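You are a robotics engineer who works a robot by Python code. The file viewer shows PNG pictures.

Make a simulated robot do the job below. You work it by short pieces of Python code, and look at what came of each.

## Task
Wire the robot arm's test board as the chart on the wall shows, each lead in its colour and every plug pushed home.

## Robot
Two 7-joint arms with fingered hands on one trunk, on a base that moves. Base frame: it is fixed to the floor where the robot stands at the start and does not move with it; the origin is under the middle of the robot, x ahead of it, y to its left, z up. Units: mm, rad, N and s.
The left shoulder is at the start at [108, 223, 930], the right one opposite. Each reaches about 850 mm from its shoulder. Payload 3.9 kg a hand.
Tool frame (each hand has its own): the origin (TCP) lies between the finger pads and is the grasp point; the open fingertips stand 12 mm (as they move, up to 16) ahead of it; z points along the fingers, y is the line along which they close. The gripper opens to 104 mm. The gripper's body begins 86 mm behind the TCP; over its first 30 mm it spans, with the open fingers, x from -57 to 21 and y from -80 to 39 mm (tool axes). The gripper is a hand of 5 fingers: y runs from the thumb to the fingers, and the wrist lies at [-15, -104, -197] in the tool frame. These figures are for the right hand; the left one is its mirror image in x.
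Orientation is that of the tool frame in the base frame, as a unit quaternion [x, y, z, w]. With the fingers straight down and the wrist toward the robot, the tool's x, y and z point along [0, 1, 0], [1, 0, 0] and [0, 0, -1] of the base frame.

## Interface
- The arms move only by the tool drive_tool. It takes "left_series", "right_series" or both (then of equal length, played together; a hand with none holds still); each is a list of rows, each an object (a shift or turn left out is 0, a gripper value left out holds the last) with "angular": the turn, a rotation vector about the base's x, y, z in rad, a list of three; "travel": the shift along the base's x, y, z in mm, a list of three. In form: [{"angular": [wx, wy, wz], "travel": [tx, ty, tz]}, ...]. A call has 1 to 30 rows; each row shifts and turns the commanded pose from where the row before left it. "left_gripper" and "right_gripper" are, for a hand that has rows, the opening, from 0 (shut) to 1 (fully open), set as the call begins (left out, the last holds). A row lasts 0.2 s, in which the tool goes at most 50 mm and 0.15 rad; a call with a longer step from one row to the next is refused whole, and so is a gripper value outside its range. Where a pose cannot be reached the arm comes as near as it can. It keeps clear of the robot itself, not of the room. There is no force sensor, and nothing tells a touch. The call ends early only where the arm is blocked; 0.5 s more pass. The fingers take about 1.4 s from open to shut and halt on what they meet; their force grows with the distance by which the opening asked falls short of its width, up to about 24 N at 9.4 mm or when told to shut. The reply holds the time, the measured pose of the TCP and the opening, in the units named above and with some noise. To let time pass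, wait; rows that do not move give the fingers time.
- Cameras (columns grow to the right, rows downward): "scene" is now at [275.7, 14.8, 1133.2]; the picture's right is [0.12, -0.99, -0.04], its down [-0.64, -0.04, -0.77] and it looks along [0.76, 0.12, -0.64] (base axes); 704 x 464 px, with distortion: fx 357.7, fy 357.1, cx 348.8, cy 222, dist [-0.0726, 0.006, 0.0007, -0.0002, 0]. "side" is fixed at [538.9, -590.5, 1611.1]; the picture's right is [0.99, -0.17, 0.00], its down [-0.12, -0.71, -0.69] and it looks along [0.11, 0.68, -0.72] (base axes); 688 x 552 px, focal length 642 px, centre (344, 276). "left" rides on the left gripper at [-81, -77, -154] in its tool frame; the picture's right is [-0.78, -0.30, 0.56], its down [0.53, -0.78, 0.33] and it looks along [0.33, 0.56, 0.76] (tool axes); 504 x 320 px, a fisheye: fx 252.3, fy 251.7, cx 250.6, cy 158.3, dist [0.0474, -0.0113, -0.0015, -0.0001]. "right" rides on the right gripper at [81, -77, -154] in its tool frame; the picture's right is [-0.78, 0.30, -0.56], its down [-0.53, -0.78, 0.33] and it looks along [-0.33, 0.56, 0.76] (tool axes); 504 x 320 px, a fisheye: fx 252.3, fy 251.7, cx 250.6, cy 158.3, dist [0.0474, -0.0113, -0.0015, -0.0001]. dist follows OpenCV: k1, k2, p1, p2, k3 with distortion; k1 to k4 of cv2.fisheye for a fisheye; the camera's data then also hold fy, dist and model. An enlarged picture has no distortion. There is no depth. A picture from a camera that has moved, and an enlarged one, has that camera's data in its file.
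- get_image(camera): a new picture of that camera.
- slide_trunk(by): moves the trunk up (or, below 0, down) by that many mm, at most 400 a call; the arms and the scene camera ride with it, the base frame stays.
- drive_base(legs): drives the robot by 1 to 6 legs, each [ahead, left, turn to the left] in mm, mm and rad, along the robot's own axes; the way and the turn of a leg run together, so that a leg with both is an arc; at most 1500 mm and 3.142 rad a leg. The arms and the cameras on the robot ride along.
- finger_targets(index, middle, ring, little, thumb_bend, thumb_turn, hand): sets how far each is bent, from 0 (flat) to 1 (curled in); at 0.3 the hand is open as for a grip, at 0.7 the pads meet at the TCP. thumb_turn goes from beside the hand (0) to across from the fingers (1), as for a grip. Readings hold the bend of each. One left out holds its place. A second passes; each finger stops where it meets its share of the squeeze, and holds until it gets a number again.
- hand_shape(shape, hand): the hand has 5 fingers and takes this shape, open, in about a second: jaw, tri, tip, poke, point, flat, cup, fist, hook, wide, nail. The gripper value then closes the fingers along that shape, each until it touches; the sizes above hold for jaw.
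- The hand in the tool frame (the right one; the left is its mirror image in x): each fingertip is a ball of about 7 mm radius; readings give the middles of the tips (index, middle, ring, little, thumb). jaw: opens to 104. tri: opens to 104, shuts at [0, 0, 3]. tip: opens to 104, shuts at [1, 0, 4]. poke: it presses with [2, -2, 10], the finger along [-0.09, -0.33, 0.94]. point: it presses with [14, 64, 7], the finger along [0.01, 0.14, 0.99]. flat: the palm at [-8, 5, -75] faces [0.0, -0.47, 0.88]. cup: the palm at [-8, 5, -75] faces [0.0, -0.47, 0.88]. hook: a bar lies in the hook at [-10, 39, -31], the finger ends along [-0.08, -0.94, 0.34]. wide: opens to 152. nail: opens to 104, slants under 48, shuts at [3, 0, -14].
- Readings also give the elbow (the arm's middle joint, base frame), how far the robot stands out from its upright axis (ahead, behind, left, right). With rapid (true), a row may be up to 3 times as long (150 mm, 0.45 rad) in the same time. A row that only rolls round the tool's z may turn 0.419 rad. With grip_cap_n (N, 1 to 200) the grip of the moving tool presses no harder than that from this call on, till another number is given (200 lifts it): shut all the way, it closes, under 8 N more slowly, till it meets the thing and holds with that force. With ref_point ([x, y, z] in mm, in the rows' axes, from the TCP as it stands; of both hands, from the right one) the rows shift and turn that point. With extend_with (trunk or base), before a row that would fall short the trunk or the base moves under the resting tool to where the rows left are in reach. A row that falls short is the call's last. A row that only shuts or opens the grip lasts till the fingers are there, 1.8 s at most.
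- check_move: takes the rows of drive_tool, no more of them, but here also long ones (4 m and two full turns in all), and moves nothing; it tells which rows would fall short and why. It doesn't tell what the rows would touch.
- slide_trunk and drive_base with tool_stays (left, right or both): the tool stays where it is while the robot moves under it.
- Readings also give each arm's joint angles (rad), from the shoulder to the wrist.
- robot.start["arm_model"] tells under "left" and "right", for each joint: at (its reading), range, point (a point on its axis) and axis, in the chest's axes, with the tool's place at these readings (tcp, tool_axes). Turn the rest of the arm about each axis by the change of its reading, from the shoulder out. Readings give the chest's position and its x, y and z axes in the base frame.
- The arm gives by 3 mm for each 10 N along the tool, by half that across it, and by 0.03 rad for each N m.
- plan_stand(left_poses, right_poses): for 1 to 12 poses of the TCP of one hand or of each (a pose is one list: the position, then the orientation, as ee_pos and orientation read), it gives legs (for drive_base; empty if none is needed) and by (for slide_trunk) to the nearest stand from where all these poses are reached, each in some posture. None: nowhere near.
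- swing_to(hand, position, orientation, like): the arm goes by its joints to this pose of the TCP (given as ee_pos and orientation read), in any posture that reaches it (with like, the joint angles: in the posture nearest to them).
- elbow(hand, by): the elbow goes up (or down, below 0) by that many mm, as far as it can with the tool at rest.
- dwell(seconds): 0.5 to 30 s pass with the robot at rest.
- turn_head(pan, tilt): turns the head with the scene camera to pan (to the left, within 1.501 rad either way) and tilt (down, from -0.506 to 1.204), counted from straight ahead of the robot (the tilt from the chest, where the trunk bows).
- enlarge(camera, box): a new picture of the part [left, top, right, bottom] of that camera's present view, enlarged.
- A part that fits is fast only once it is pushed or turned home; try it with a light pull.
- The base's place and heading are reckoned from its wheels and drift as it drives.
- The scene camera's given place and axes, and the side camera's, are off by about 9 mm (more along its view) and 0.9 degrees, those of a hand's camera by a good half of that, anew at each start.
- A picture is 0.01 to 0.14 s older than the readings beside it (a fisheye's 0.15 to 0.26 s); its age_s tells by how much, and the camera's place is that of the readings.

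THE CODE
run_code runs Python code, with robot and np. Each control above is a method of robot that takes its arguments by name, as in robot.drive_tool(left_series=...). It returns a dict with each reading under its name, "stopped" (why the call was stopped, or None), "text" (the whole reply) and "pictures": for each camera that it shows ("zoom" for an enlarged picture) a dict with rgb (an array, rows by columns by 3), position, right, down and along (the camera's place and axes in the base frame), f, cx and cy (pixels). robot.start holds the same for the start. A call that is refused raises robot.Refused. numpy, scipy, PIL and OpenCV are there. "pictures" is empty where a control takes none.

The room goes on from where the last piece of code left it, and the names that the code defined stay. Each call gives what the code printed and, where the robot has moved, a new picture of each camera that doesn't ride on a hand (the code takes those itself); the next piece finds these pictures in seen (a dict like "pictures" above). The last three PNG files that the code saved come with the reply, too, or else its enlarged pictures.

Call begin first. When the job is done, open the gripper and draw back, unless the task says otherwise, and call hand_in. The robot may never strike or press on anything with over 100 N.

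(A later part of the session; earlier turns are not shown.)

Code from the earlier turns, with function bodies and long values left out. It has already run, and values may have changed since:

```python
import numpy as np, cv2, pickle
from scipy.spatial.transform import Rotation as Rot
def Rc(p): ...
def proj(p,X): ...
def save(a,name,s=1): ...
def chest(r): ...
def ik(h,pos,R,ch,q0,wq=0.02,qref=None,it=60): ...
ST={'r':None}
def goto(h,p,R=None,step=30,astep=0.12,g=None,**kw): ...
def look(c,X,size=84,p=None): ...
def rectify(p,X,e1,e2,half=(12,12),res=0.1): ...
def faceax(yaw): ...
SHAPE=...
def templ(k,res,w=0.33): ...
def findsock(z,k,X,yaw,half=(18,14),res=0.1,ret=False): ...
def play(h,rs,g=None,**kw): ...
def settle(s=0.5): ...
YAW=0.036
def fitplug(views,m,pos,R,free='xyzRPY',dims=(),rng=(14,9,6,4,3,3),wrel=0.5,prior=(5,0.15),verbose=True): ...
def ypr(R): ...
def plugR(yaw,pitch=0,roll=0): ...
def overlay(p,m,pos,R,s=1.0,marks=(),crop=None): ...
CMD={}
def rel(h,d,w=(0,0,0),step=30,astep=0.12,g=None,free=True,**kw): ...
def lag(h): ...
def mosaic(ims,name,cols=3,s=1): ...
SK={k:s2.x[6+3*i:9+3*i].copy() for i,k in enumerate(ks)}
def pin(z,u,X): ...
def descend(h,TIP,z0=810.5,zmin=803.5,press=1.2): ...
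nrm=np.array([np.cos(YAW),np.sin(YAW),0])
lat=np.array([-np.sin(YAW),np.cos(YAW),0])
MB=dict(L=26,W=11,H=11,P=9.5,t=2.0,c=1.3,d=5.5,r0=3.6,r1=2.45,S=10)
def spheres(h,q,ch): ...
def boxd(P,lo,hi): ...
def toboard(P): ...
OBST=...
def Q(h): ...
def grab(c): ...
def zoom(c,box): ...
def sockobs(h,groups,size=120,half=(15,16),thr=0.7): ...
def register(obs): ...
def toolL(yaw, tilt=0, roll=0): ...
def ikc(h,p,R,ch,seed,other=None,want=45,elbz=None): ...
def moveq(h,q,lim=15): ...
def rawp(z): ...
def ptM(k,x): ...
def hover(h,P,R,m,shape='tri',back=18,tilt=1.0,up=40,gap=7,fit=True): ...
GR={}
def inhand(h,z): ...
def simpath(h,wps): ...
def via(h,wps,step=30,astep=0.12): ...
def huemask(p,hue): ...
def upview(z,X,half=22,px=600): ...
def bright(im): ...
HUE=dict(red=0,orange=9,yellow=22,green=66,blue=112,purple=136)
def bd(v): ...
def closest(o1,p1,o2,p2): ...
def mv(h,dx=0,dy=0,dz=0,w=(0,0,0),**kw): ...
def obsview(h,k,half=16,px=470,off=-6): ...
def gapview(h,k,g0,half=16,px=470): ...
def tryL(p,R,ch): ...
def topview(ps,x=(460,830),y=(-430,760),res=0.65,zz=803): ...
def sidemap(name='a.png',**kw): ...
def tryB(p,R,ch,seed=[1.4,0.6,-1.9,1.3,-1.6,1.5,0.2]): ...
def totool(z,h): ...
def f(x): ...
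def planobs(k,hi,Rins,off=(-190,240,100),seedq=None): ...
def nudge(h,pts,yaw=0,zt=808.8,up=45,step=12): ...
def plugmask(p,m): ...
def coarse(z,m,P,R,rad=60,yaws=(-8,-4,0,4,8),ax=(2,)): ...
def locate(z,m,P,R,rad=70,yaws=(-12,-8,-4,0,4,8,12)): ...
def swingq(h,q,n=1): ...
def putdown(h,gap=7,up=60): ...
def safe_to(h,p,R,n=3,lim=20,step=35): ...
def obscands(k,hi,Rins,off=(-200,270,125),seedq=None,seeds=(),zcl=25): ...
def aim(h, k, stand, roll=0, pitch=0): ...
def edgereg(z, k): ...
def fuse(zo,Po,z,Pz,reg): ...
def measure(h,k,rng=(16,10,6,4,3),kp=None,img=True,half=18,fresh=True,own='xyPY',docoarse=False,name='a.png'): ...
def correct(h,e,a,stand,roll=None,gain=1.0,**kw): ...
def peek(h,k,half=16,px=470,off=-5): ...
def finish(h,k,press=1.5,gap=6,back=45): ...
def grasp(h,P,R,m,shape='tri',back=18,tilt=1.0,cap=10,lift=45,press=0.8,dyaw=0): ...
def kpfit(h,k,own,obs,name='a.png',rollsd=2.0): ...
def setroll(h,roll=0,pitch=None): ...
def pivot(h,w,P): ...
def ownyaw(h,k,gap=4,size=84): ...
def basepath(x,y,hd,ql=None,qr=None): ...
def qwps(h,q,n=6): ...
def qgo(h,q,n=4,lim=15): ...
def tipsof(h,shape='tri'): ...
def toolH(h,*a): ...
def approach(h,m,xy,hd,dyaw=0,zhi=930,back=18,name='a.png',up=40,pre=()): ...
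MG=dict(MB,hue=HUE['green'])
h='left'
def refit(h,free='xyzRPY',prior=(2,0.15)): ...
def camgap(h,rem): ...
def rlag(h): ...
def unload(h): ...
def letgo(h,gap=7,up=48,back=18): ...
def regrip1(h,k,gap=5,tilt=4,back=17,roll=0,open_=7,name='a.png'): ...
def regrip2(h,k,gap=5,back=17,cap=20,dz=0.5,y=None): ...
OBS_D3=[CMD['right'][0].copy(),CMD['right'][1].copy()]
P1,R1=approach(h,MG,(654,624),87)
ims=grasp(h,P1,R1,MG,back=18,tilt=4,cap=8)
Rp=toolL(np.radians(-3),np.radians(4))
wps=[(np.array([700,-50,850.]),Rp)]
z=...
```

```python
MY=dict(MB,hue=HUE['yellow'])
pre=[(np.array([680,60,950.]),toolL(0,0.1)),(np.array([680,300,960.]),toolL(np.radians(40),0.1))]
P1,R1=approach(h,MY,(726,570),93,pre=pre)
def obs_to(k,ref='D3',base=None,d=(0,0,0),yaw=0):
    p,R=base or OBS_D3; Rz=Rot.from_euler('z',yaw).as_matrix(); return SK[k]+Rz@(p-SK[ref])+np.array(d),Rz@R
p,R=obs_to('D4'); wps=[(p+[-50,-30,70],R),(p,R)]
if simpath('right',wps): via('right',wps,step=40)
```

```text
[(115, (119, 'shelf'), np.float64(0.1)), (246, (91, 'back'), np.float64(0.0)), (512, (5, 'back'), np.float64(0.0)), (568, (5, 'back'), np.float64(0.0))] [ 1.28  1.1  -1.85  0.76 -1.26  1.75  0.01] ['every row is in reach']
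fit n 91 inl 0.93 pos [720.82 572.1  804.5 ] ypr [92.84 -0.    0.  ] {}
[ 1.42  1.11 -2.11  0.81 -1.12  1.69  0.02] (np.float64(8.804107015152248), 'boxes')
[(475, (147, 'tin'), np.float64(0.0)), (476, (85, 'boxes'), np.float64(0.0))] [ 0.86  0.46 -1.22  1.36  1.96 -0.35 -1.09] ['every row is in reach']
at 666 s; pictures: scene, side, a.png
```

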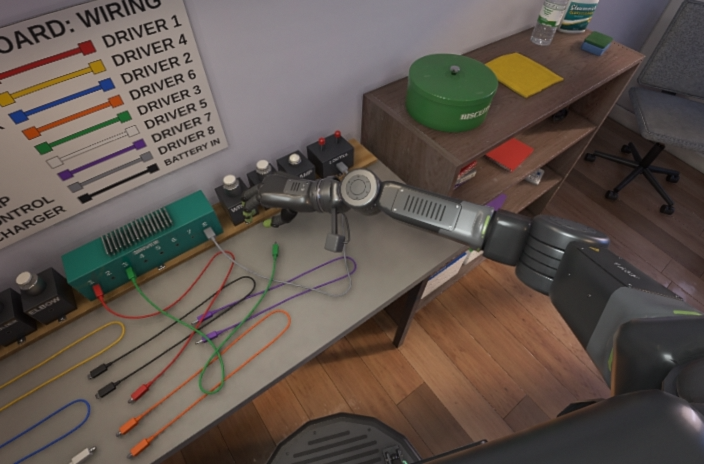

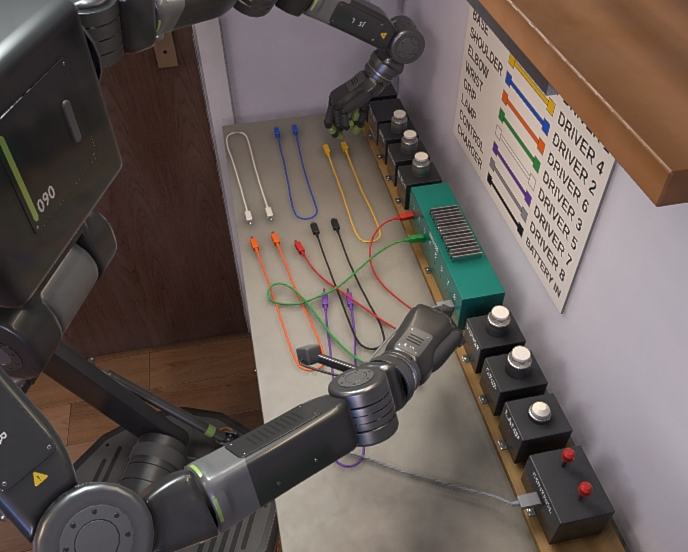

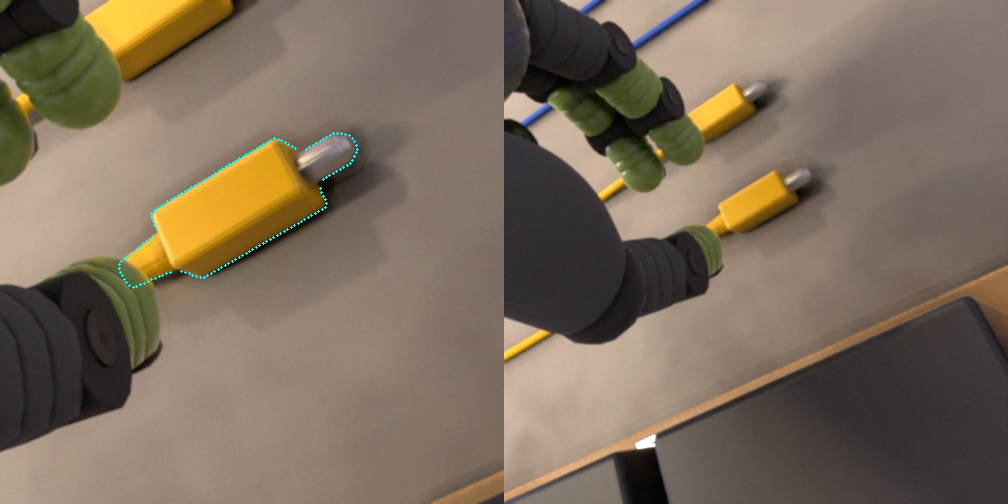

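```python
def posegap(h,p,R):
    ch=chest(ST['r']); q,e_,_=ik(h,p,R,ch,Q(h)); P,r=spheres(h,q,ch); B=toboard(P); out=[]
    for i in range(len(P)):
        d={k:boxd(B[i:i+1],*v)[0]-r[i] for k,v in OBST.items() if k!='table'}; k=min(d,key=d.get)
        if d[k]<25: out.append((i,k,round(d[k])))
    return out
for roll in (0,-4,4):
    Rg=toolL(np.radians(92.8),np.radians(4),np.radians(roll)); gp=P1+R1@[-18,0,0]; gp[2]=807
    print(roll,posegap(h,gp-Rg@tipsof(h),Rg),bd(Rg[:,2]))
zs_=look('side',CMD[h][0]+[60,0,100],115); save(bright(zs_['rgb']),'a.png')
```

```text
0 [(6, 'back', 11), (7, 'knobs', 8), (8, 'knobs', -2), (9, 'boxes', 3), (11, 'boxes', 10)] [-0.    0.07 -1.  ]
-4 [(7, 'knobs', 17), (8, 'knobs', 8), (9, 'boxes', 10), (11, 'boxes', 13)] [ 0.07  0.07 -1.  ]
4 [(6, 'back', -3), (7, 'knobs', 1), (8, 'knobs', -11), (9, 'boxes', -4), (11, 'boxes', 6)] [-0.07  0.07 -1.  ]
at 666 s; pictures: a.png
```

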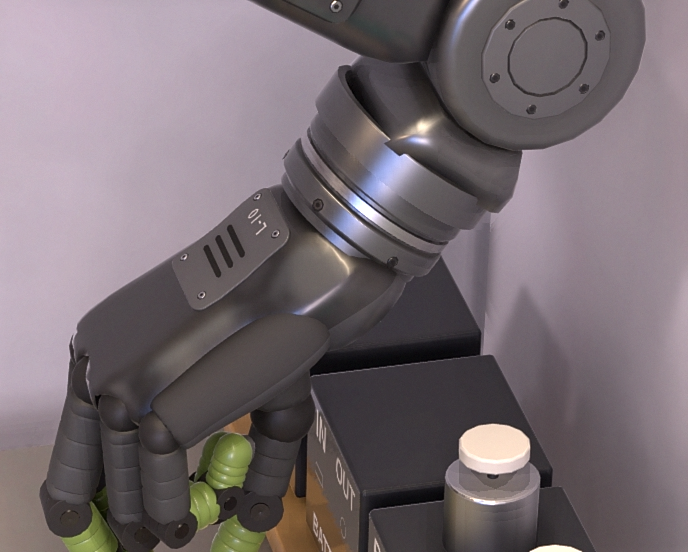

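```python
def grasp(h,P,R,m,shape='tri',back=18,tilt=4.0,cap=8,lift=45,press=0.8,dyaw=0,roll=0,dy=0):
    yaw=np.radians(ypr(R)[0]+dyaw); Rg=toolH(h,yaw,np.radians(tilt),np.radians(roll)); TIP=tipsof(h,shape)
    gp=P+R@[-back,dy,0]; gp[2]=828
    goto(h,gp-Rg@TIP,Rg); zc=descend(h,TIP,z0=811.5,zmin=805,press=press)
    rel(h,[0,0,0],g=0.0,grip_cap_n=cap); settle(); zb=look(h,P+R@[-12,0,0],84); sg=-1 if h=='left' else 1
    P2,R2=locate(zb,m,P,plugR(yaw+np.radians(7*sg)),rad=50,yaws=(-9,-6,-3,0,3,6,9))
    GR[h]=dict(m=m,p=Rc(zb).T@(P2-zb['position']),R=Rc(zb).T@R2)
    print('width',ST['r'][h+'_width'])
    rel(h,[0,0,lift],step=10); settle(); zc=look(h,P2+R2@[-12,0,lift],84); P3,R3=inhand(h,zc)
    GR['gims']=[overlay(dict(zb,rgb=bright(zb['rgb'])),m,P2,R2),overlay(dict(zc,rgb=bright(zc['rgb'])),m,P3,R3)]
    return GR['gims']
ims=grasp(h,P1,R1,MY,roll=-2); mosaic(ims,'a.png')
```

```text
descend [(810.0, 0.5), (808.5, 1.5), (807.0, 1.1), (805.5, 2.4), (804.0, 3.8)] contact 807.8499999999999
fit n 40 inl 0.89 pos [722.06 571.5  804.5 ] ypr [81.61 -0.    0.  ] {}
width 7.3
at 675 s; pictures: scene, side, a.png
```

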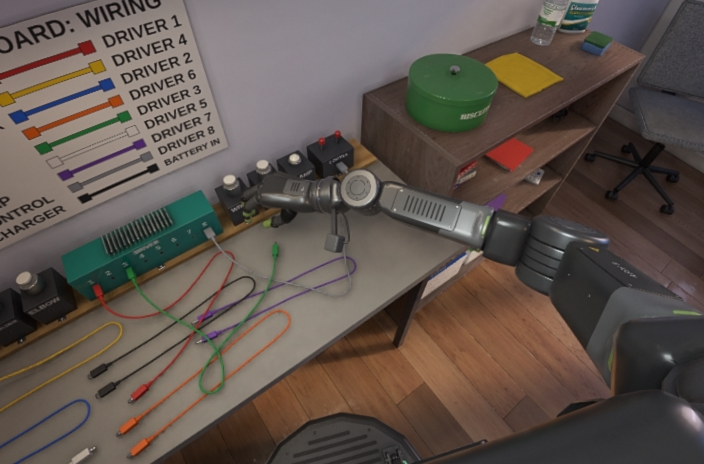

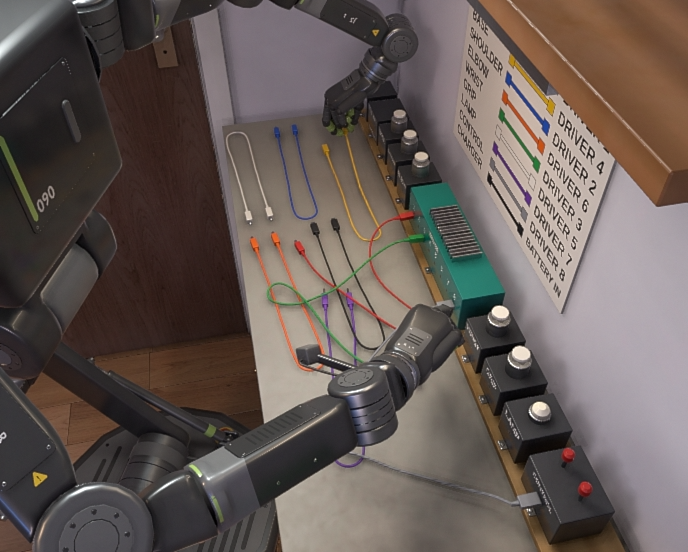

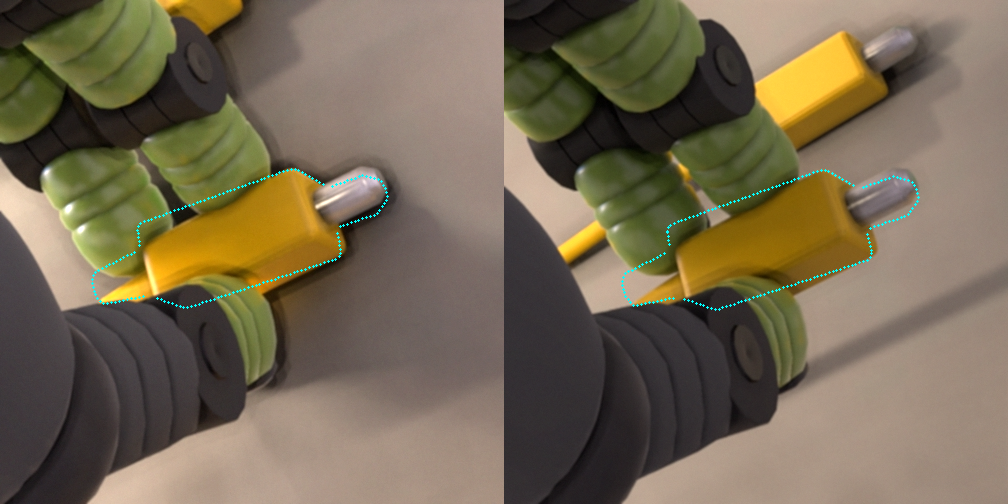

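```python
def refit(h,yaws=(-9,-6,-3,0,3,6,9),free='xyY'):
    settle(); z=look(h,CMD[h][0]+CMD[h][1]@np.array([(8 if h=='right' else -8),0,6]),84); P,R=inhand(h,z); m=GR[h]['m']
    P,R=coarse(z,m,P,R,rad=40,yaws=yaws); P2,R2,_=fitplug([z],m,P,R,free=free,rng=(7,5,3,3)); GR[h].update(p=Rc(z).T@(P2-z['position']),R=Rc(z).T@R2); print(GR[h]['p'])
    return overlay(dict(z,rgb=bright(z['rgb'])),m,P2,R2,1.25)
mv(h,-25,0,30)
im=refit(h,yaws=(0,3,6,9,12)); save(im,'b.png')
p,R=aim(h,'D4',16); print(p,ypr(R@np.diag([-1,1,-1])))
wps=[(np.array([680,540,950.]),toolL(np.radians(85),0.07)),(np.array([680,400,995.]),toolL(np.radians(50),0.15)),(np.array([690,220,950.]),toolL(np.radians(15),0.07)),(p-nrm*20+[0,0,45],R),(p,R)]
print(simpath(h,wps))
```

```text
fit n 72 inl 0.97 pos [697.66 572.13 878.75] ypr [89.91  0.19  0.04] {}
[ 17.73  25.38 198.67]
[757.96 171.89 853.67] [ 5.01  4.09 -2.12]
[(509, (45, 'back'), np.float64(0.0)), (352, (65, 'back'), np.float64(0.0)), (182, (78, 'shelf'), np.float64(0.0)), (117, (67, 'back'), np.float64(0.0)), (89, (45, 'boxes'), np.float64(0.0))] [ 1.52  0.47 -2.06  1.4  -1.71  1.64 -0.13] ['every row is in reach']
True
at 677 s; pictures: scene, side, b.png
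```

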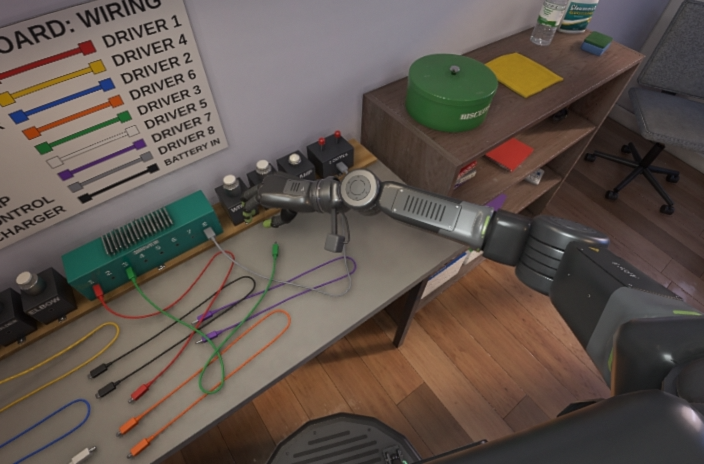

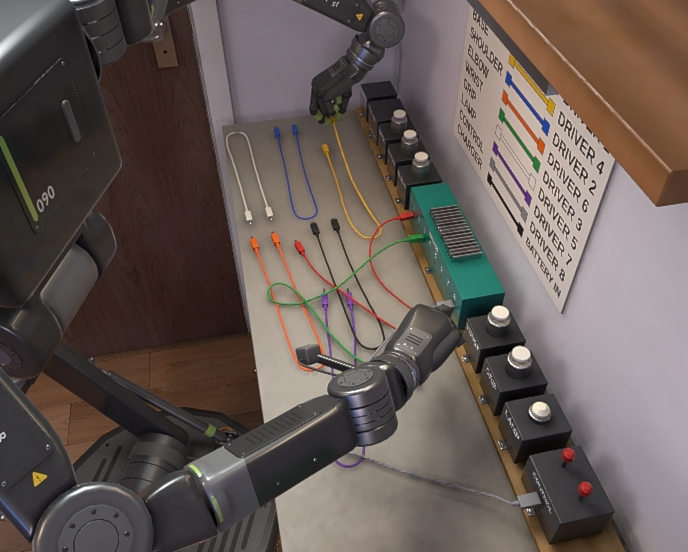

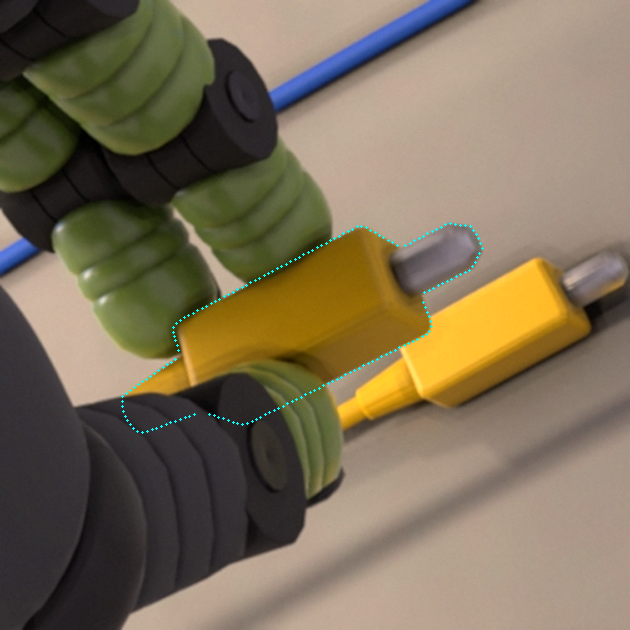

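```python
p,R=aim(h,'D4',13,roll=np.radians(8))
wps=wps[:3]+[(p-nrm*8+[0,0,50],R),(p,R)]
if simpath(h,wps):
    via(h,wps[:4],step=30); via(h,wps[4:],step=12)
    e,a=measure(h,'D4',docoarse=True)
```

```text
[(509, (45, 'back'), np.float64(0.0)), (352, (65, 'back'), np.float64(0.0)), (182, (78, 'shelf'), np.float64(0.0)), (91, (52, 'back'), np.float64(0.0)), (57, (40, 'boxes'), np.float64(0.0))] [ 1.5   0.36 -2.1   1.28 -1.69  1.74 -0.15] ['every row is in reach']
sock 0.81 tip [-11.14  -0.13   1.85] ypr [-3.8  3.2  8. ] own shift [0.1 2.2 1.3] edge (0.4, 36, 42) w 7.7 lag [ 0.2 -0.3 -1. ] depth 198.1
at 684 s; pictures: scene, side, a.png
```

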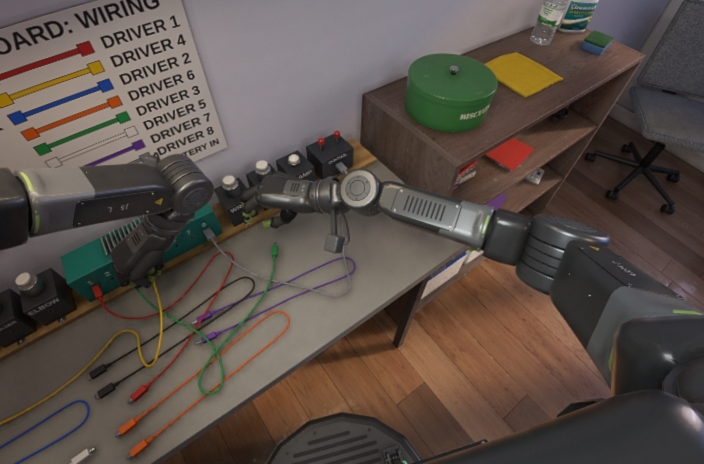

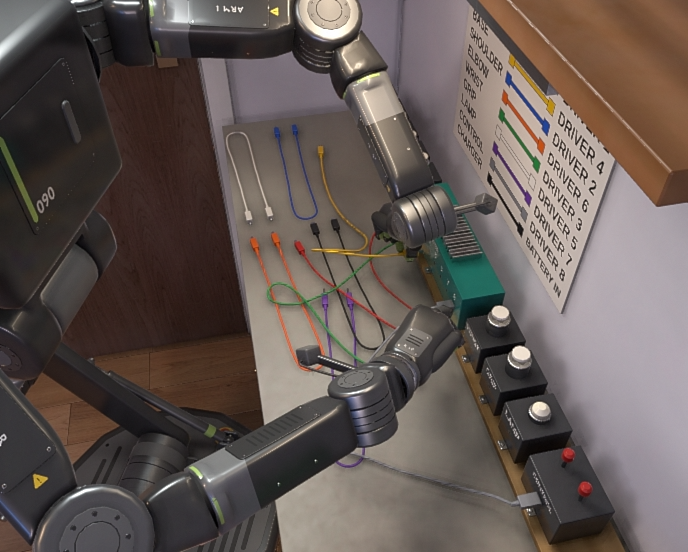

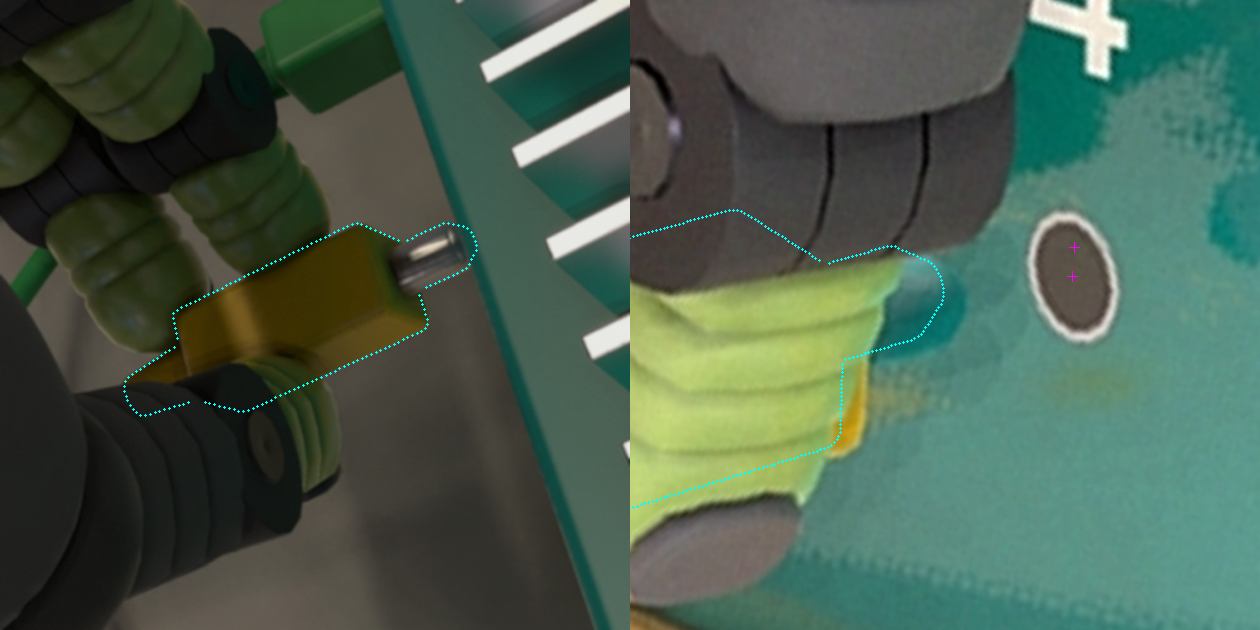

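```python
def kps(h,k,dx,dy,name='a.png',own='xyPY'):
    u=proj(GR['v'],GR[h]['P'])+[dx,dy]; return measure(h,k,kp=(u,(0,0,0),True),fresh=False,name=name,own=own)
e,a=kps(h,'D4',23,11,'b.png')
correct(h,e,a*[0.7,0.5,0],3.0); e,a=measure(h,'D4',rng=(5,3,3))
```

```text
sock 0.81 tip [-11.    -2.16   1.73] ypr [-4.4  4.   8. ] own shift [0.  0.7 0.4] edge (0.4, 36, 42) w 7.7 lag [ 0.2 -0.3 -1. ] depth 197.3
sock 0.46 tip [-2.16 -0.98  1.2 ] ypr [-2.6  1.7  8. ] own shift [0.1 0.9 0.5] edge (2.9, 31, 42) w 7.7 lag [ 0.4  0.3 -0.2] depth 197.0
at 685 s; pictures: scene, side, b.png, a.png
```

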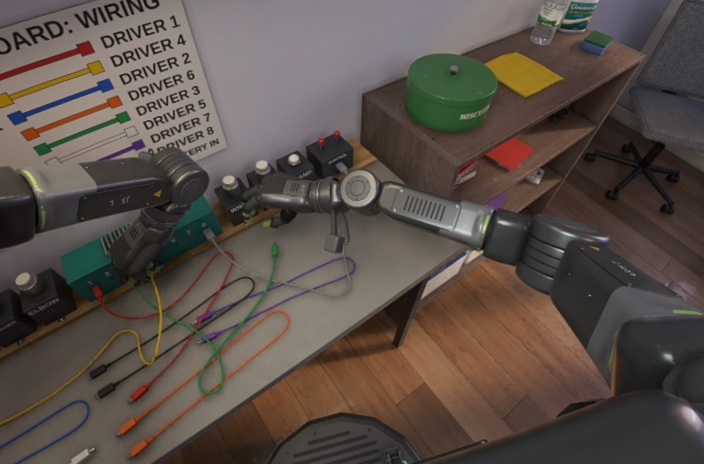

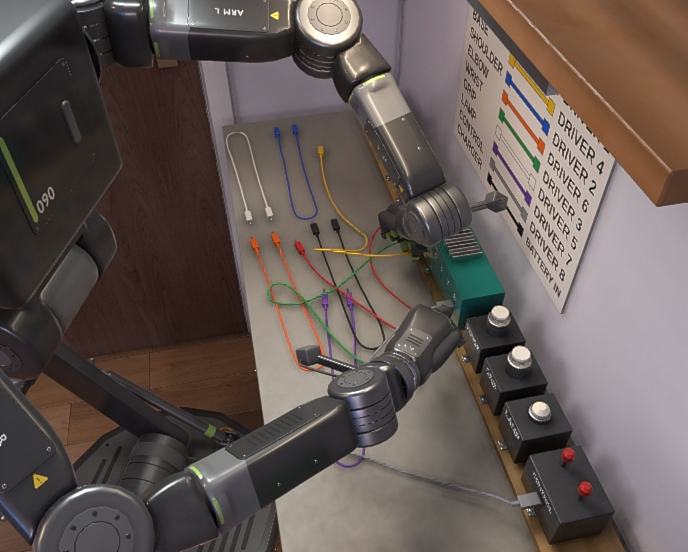

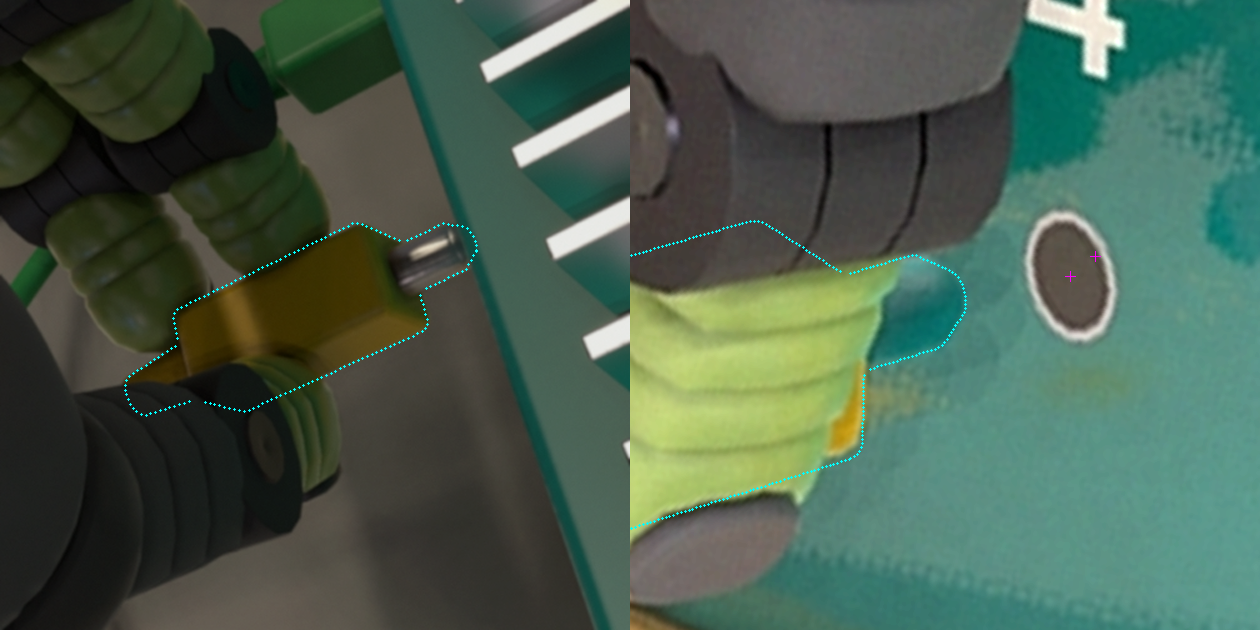

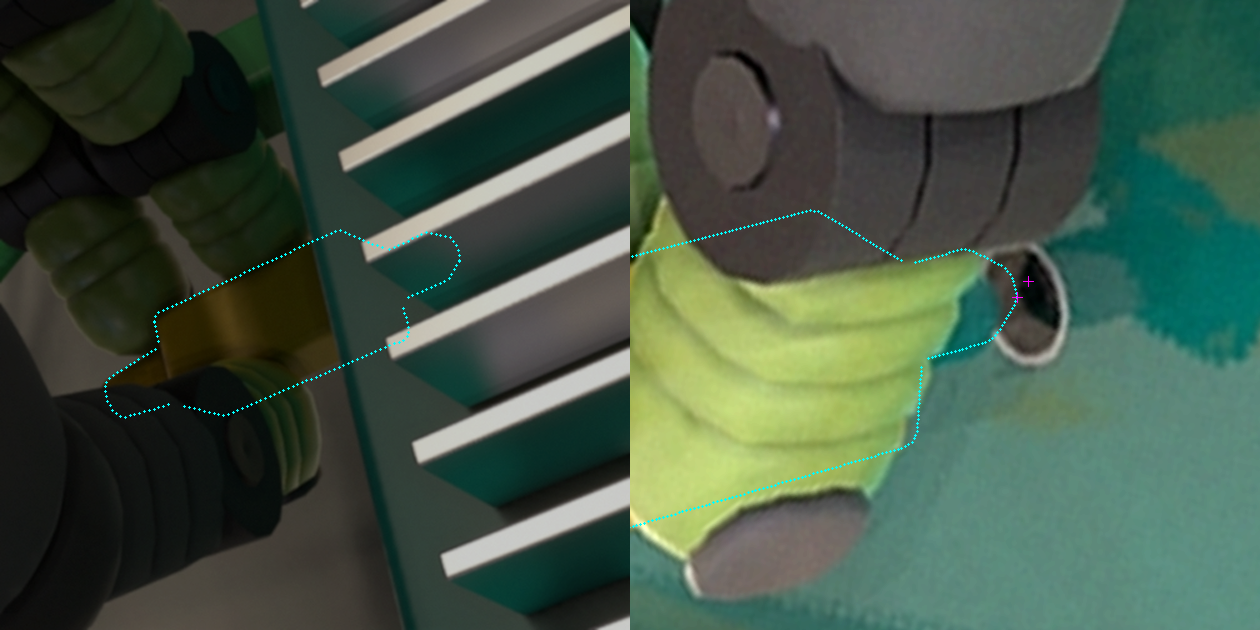

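```python
def halfsock(z,k,h,rad=2.5,res=0.1):
    e1,e2=faceax(YAW); t=templ(k,res); sg=1 if (e1@(np.array(z['position'])-SK[k]))>0 else -1
    hw=t.shape[1]//2; cut=int(hw*0.25) if SHAPE.get(k,('r',))[0]=='r' else int(hw*0.45)
    t2=t[:,hw+cut:] if sg>0 else t[:,:hw-cut+1]
    half=(hw*res+rad,t.shape[0]//2*res+rad); im=rectify(z,SK[k],e1,e2,half,res); g=im.astype(np.float32).min(2)*0.5+im[...,0]*0.5
    g=g[:,hw+cut:] if sg>0 else g[:,:g.shape[1]-(hw+cut)]
    m=cv2.matchTemplate(g.astype(np.float32),np.ascontiguousarray(t2),cv2.TM_CCOEFF_NORMED); j,i=np.unravel_index(m.argmax(),m.shape)
    P=SK[k]+(i*res-rad)*e1+(j*res-rad)*e2; return proj(z,P),float(m[j,i]),P
def track(zo,k,h,first=False):
    c=np.array([zo['cx'],zo['cy']])
    if GR.get('sk')!=k or first:
        u,s,_=findsock(zo,k,SK[k],YAW,half=(16,12),res=0.1)
        if s<0.55: u,s,_=halfsock(zo,k,h,rad=5)
        GR['sk']=k
    else:
        zp=pin(zo,GR['su']*zo['f']+c,SK[k]); u,s,_=halfsock(zp,k,h,rad=2.5)
        if s<0.55: return zp,s
    GR['su']=(u-c)/zo['f']; return pin(zo,u,SK[k]),s
src=open('/workdir/lib11.py').read()
a0=src.index("        zp=pin(zo,GR['su']*zo['f']+[zo['cx'],zo['cy']],SK[k]) if"); a1=src.index("        if er is not None and er[1]>=6")
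src=src[:a0]+"        zp,sc_=track(zo,k,h); er=edgereg(z,k)\n"+src[a1:]
src=src.replace("zo=look(ho,(P+SK[k])/2,84)","zo=look(ho,SK[k]-nrm*8,84)")
open('/workdir/lib12.py','w').write(src); exec(src)
def peek(h,k,half=16,px=470,off=-5):
    ho='left' if h=='right' else 'right'; settle(); zo=look(ho,SK[k]-nrm*8,84); zp,s=track(zo,k,h)
    v=upview(zp,SK[k]+nrm*off,half,px); v['rgb']=bright(v['rgb']); GR['pv']=v
    print('  lag',bd(lag(h)).round(1),'w',ST['r'][h+'_width'],'s %.2f'%s)
    im=overlay(v,None,0,0,marks=[SK[k]]); m=GR[h]['m']; sg=1 if h=='right' else -1; Rw=GR[h]['Rw']
    for g in range(0,13,2):
        a=proj(v,SK[k]+Rw@[-0.3,sg*(m['W']/2-0.3),-m['H']/2]-nrm*g); b=a+[0,22 if g%4==0 else 12]
        cv2.line(im,tuple(a.round().astype(int)),tuple(b.round().astype(int)),(255,255,0),1)
    return im
p,R=CMD['right']; wps=[(p-lat*85+[0,0,-22],R)]
if simpath('right',wps): via('right',wps)
GR['sk']=None; e,a=measure(h,'D4',rng=(5,3,3)); mosaic(GR['ims']+[GR['v']['rgb']],'a.png')
```

```text
[(77, (77, 'boxes'), np.float64(0.0))] [ 0.77  0.48 -0.99  1.19  2.12 -0.6  -1.41] ['every row is in reach']
sock 0.62 tip [-3.26 -1.28  1.44] ypr [-1.2  1.7  8. ] own shift [-0.   0.4  0.2] edge (3.5, 31, 42) w 6.3 lag [ 0.1  0.1 -0.1] depth 197.3
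at 688 s; pictures: scene, side, a.png
```

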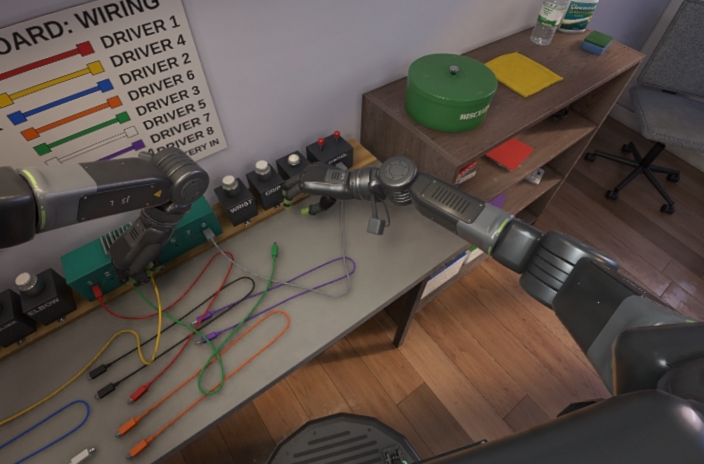

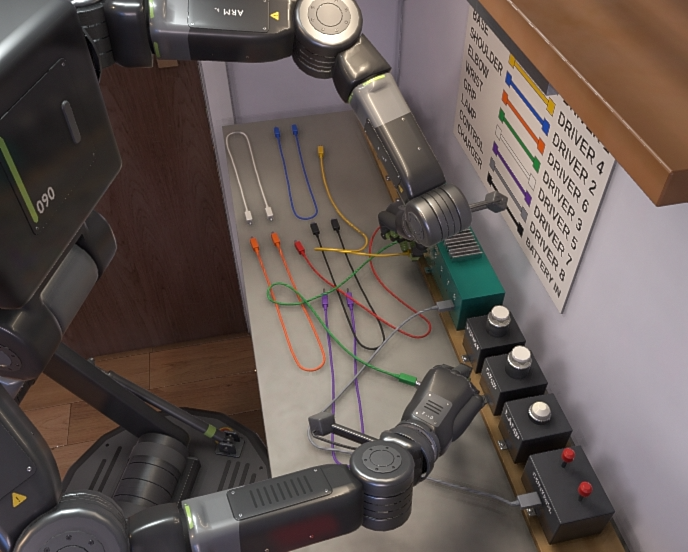

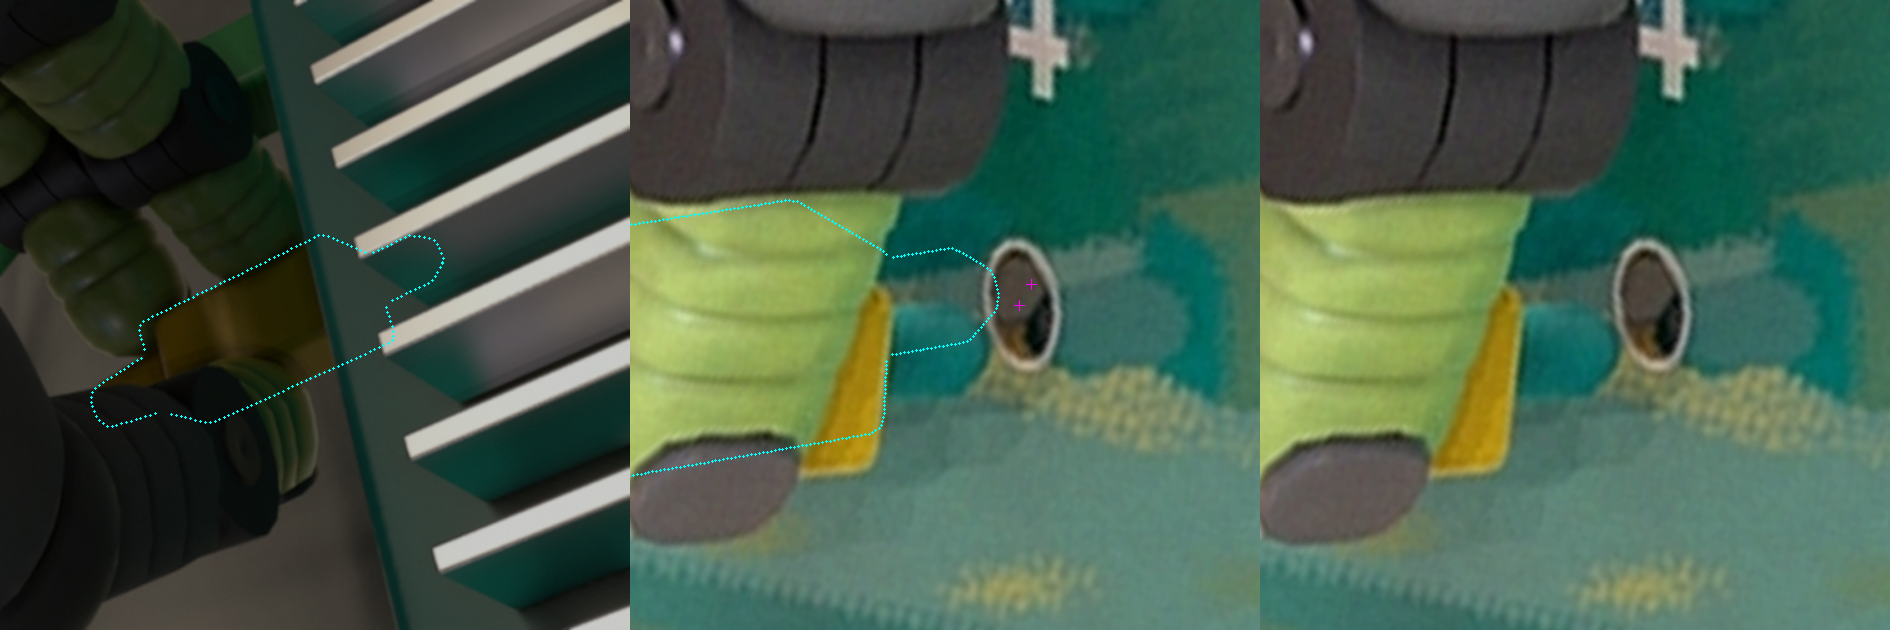

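```python
setroll(h,8,-2)
e,a=kps(h,'D4',-10,42,'b.png',own='xyY')
mv(h,0,-1.0,1.9); e,a=measure(h,'D4',rng=(5,3,3),own='xyY'); mosaic(GR['ims']+[GR['v']['rgb']],'a.png')
```

```text
sock 0.62 tip [-4.07 -0.95 -1.38] ypr [ 1.2 -1.7  8.1] own shift [ 0.  -0.7 -0.4] edge (3.5, 31, 42) w 6.3 lag [ 0.1  0.1 -0.1] depth 199.4
sock 0.50 tip [-3.89 -3.86  1.77] ypr [ 0.8 -1.7  8. ] own shift [ 0.  -0.2 -0.1] edge (2.3, 30, 42) w 7.1 lag [-0.5 -0.5  0.6] depth 197.0
at 689 s; pictures: scene, side, b.png, a.png
```

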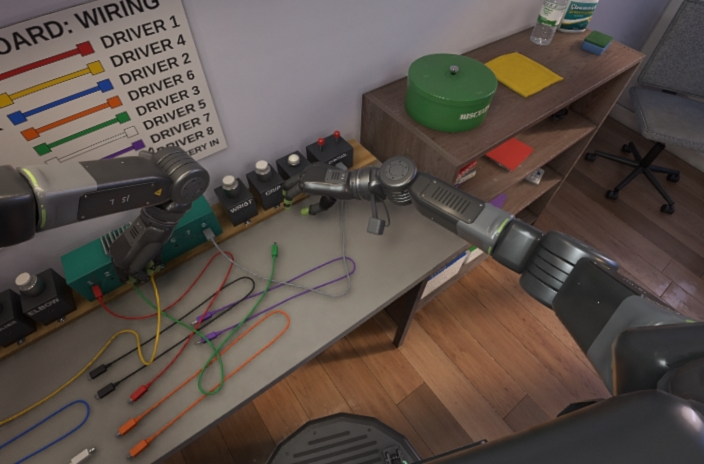

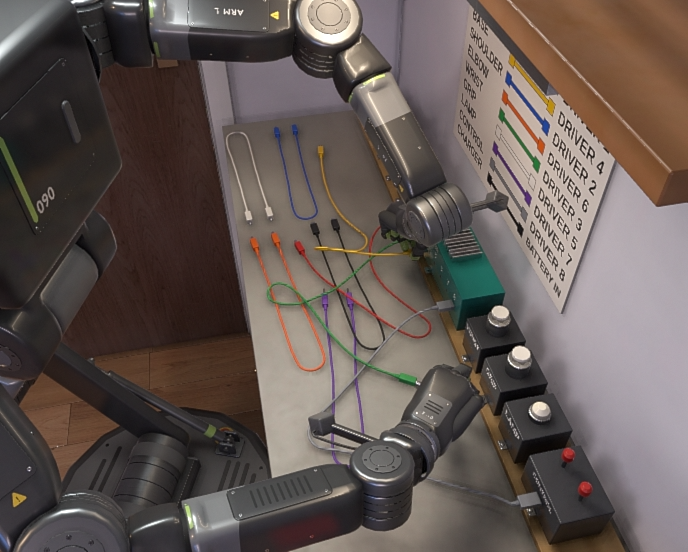

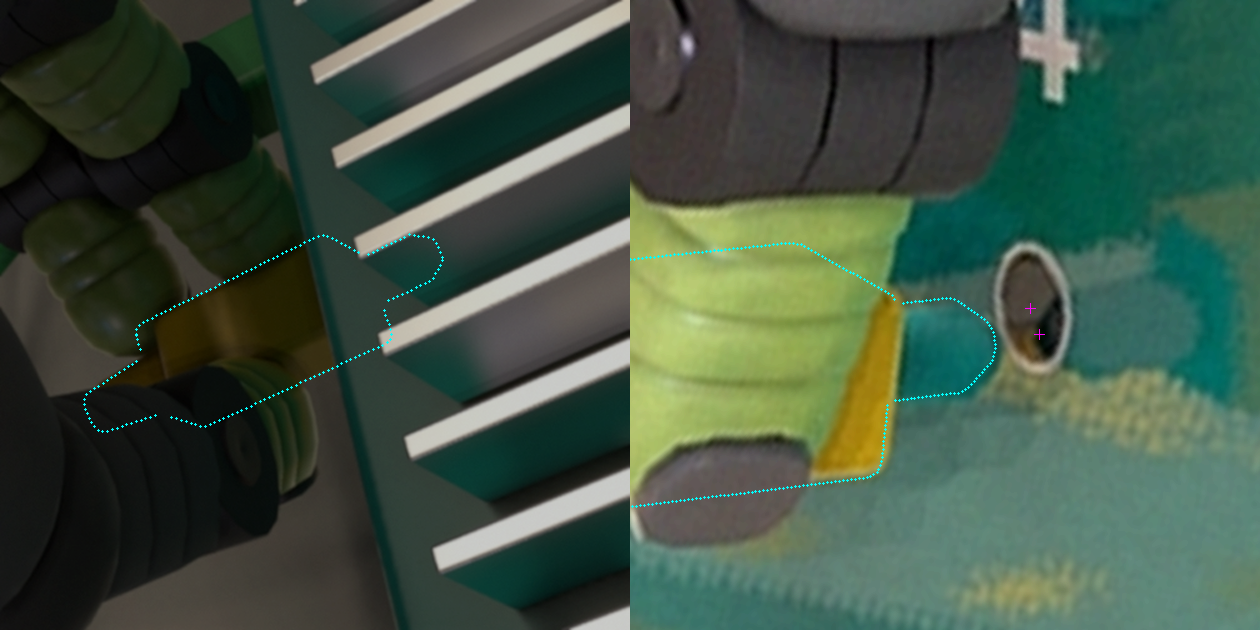

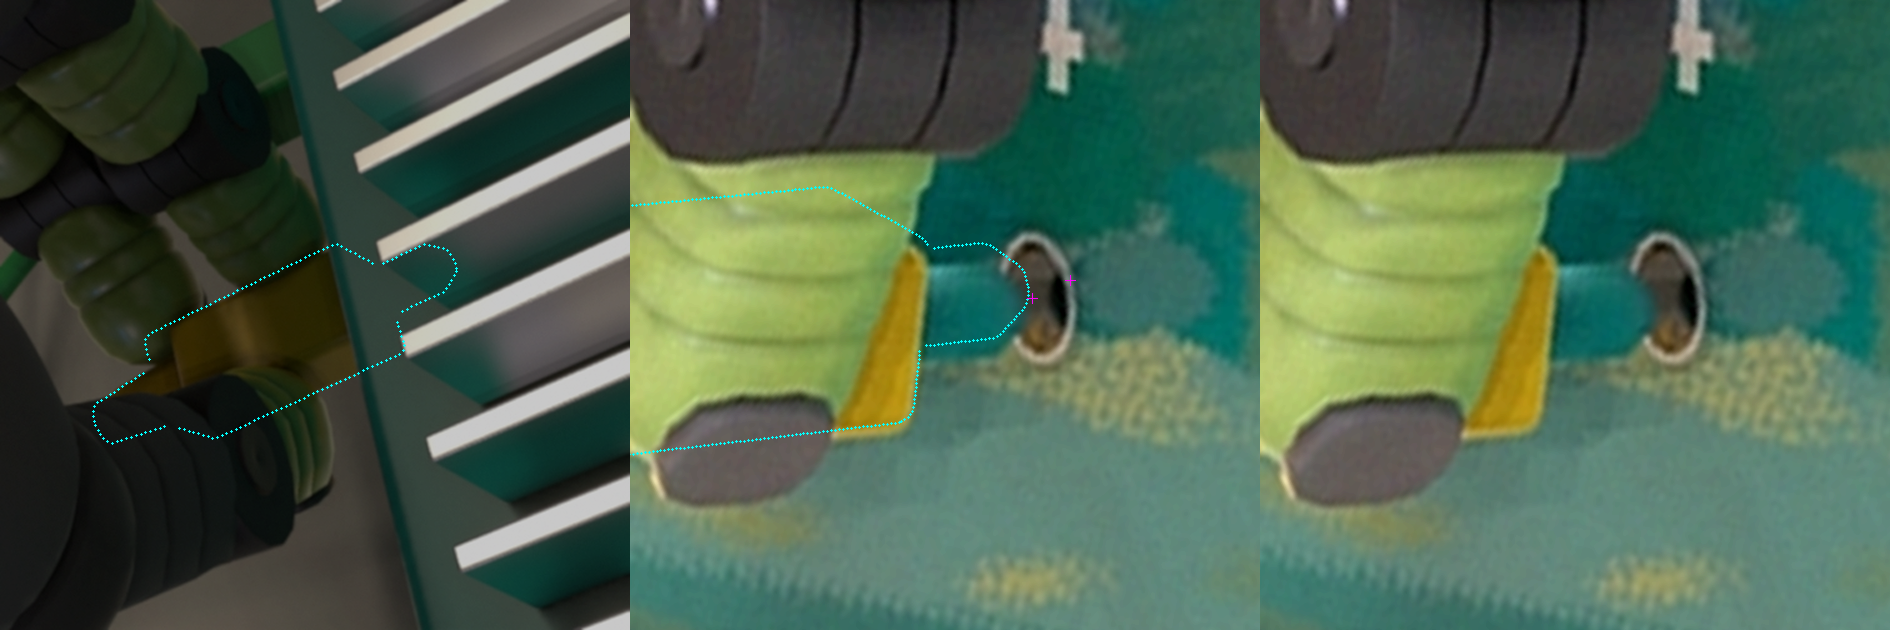

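```python
def track(zo,k,h,first=False):
    c=np.array([zo['cx'],zo['cy']])
    if GR.get('sk')!=k or first:
        u,s,_=findsock(zo,k,SK[k],YAW,half=(16,12),res=0.1)
        if s<0.55: u,s,_=halfsock(zo,k,h,rad=5)
        GR['sk']=k
    else:
        zp=pin(zo,GR['su']*zo['f']+c,SK[k]); u,s,_=halfsock(zp,k,h,rad=2.0)
        if s<0.4: return zp,s
    GR['su']=(u-c)/zo['f']; return pin(zo,u,SK[k]),s
mv(h,1.8,-0.3,0.3); ims=[peek(h,'D4')]
mv(h,2.2); ims.append(peek(h,'D4'))
mv(h,2.2); ims.append(peek(h,'D4'))
mosaic(ims,'a.png')
```

```text
lag [-0.6 -1.  -0. ] w 7.1 s 0.36
  lag [-0.9  0.4  0.4] w 7.1 s 0.46
  lag [-2.2 -0.5  1. ] w 6.8 s 0.43
at 692 s; pictures: scene, side, a.png
```

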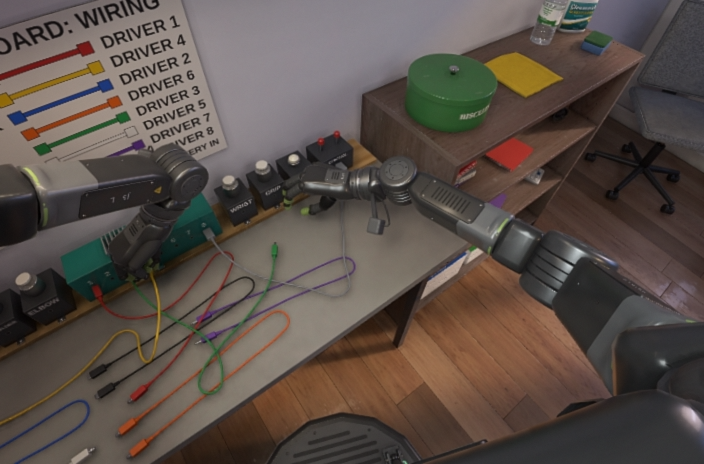

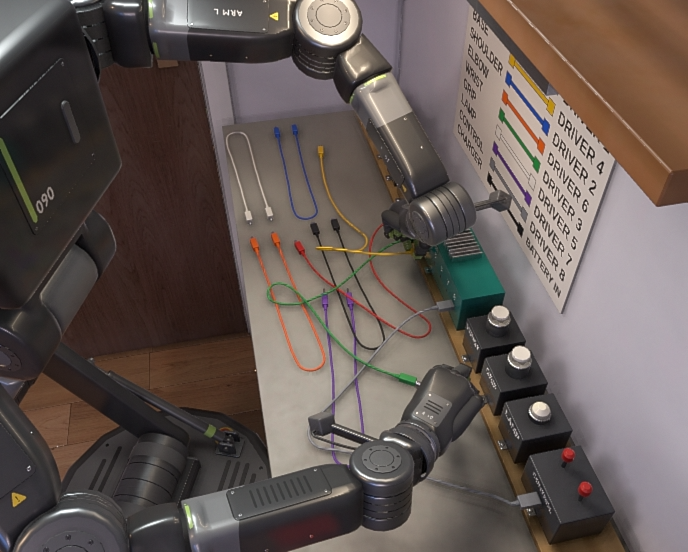

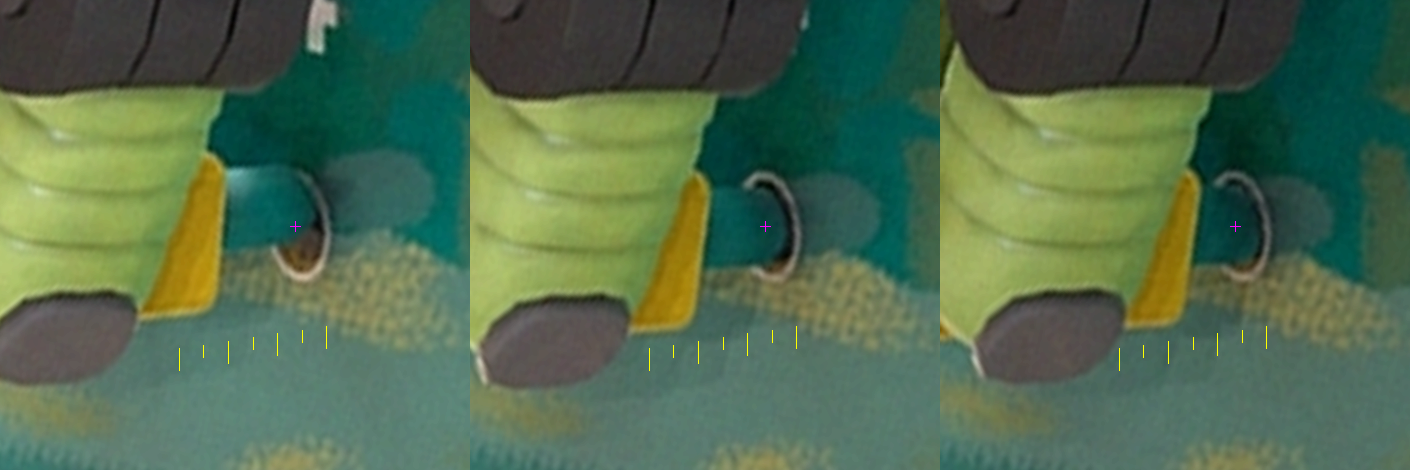

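```python
def wiggle(h,dx,amp=0.9,n=8,dy=0,dz=0,g=None,**kw):
    pts=[np.zeros(3)]+[nrm*dx*min(1,(i+1)/(n*0.6))+lat*(amp*np.sin(2*np.pi*i/n)+dy*(i+1)/n)+np.array([0,0,amp*np.cos(2*np.pi*i/n)+dz*(i+1)/n]) for i in range(n)]+[nrm*dx+lat*dy+np.array([0,0,dz])]
    rs=[{'travel':(b-a).tolist(),'angular':[0,0,0]} for a,b in zip(pts[:-1],pts[1:])]
    play(h,rs,g,**kw); CMD[h][0]=CMD[h][0]+pts[-1]
wiggle(h,2.0,dz=-0.4); ims=[peek(h,'D4')]
wiggle(h,2.0,g=0.0,grip_cap_n=14); ims.append(peek(h,'D4'))
wiggle(h,2.0); ims.append(peek(h,'D4'))
zs_=look('side',SK['D4'],115); ims.append(bright(upview(zs_,SK['D4']-nrm*15,32,470)['rgb']))
mosaic(ims,'a.png',cols=4)
```

```text
lag [-0.7 -0.9 -0.3] w 6.7 s 0.45
  lag [-2.8 -0.7  0.9] w 6.7 s 0.42
  lag [-4.4 -0.1 -0.3] w 6.3 s 0.43
at 700 s; pictures: scene, side, a.png
```

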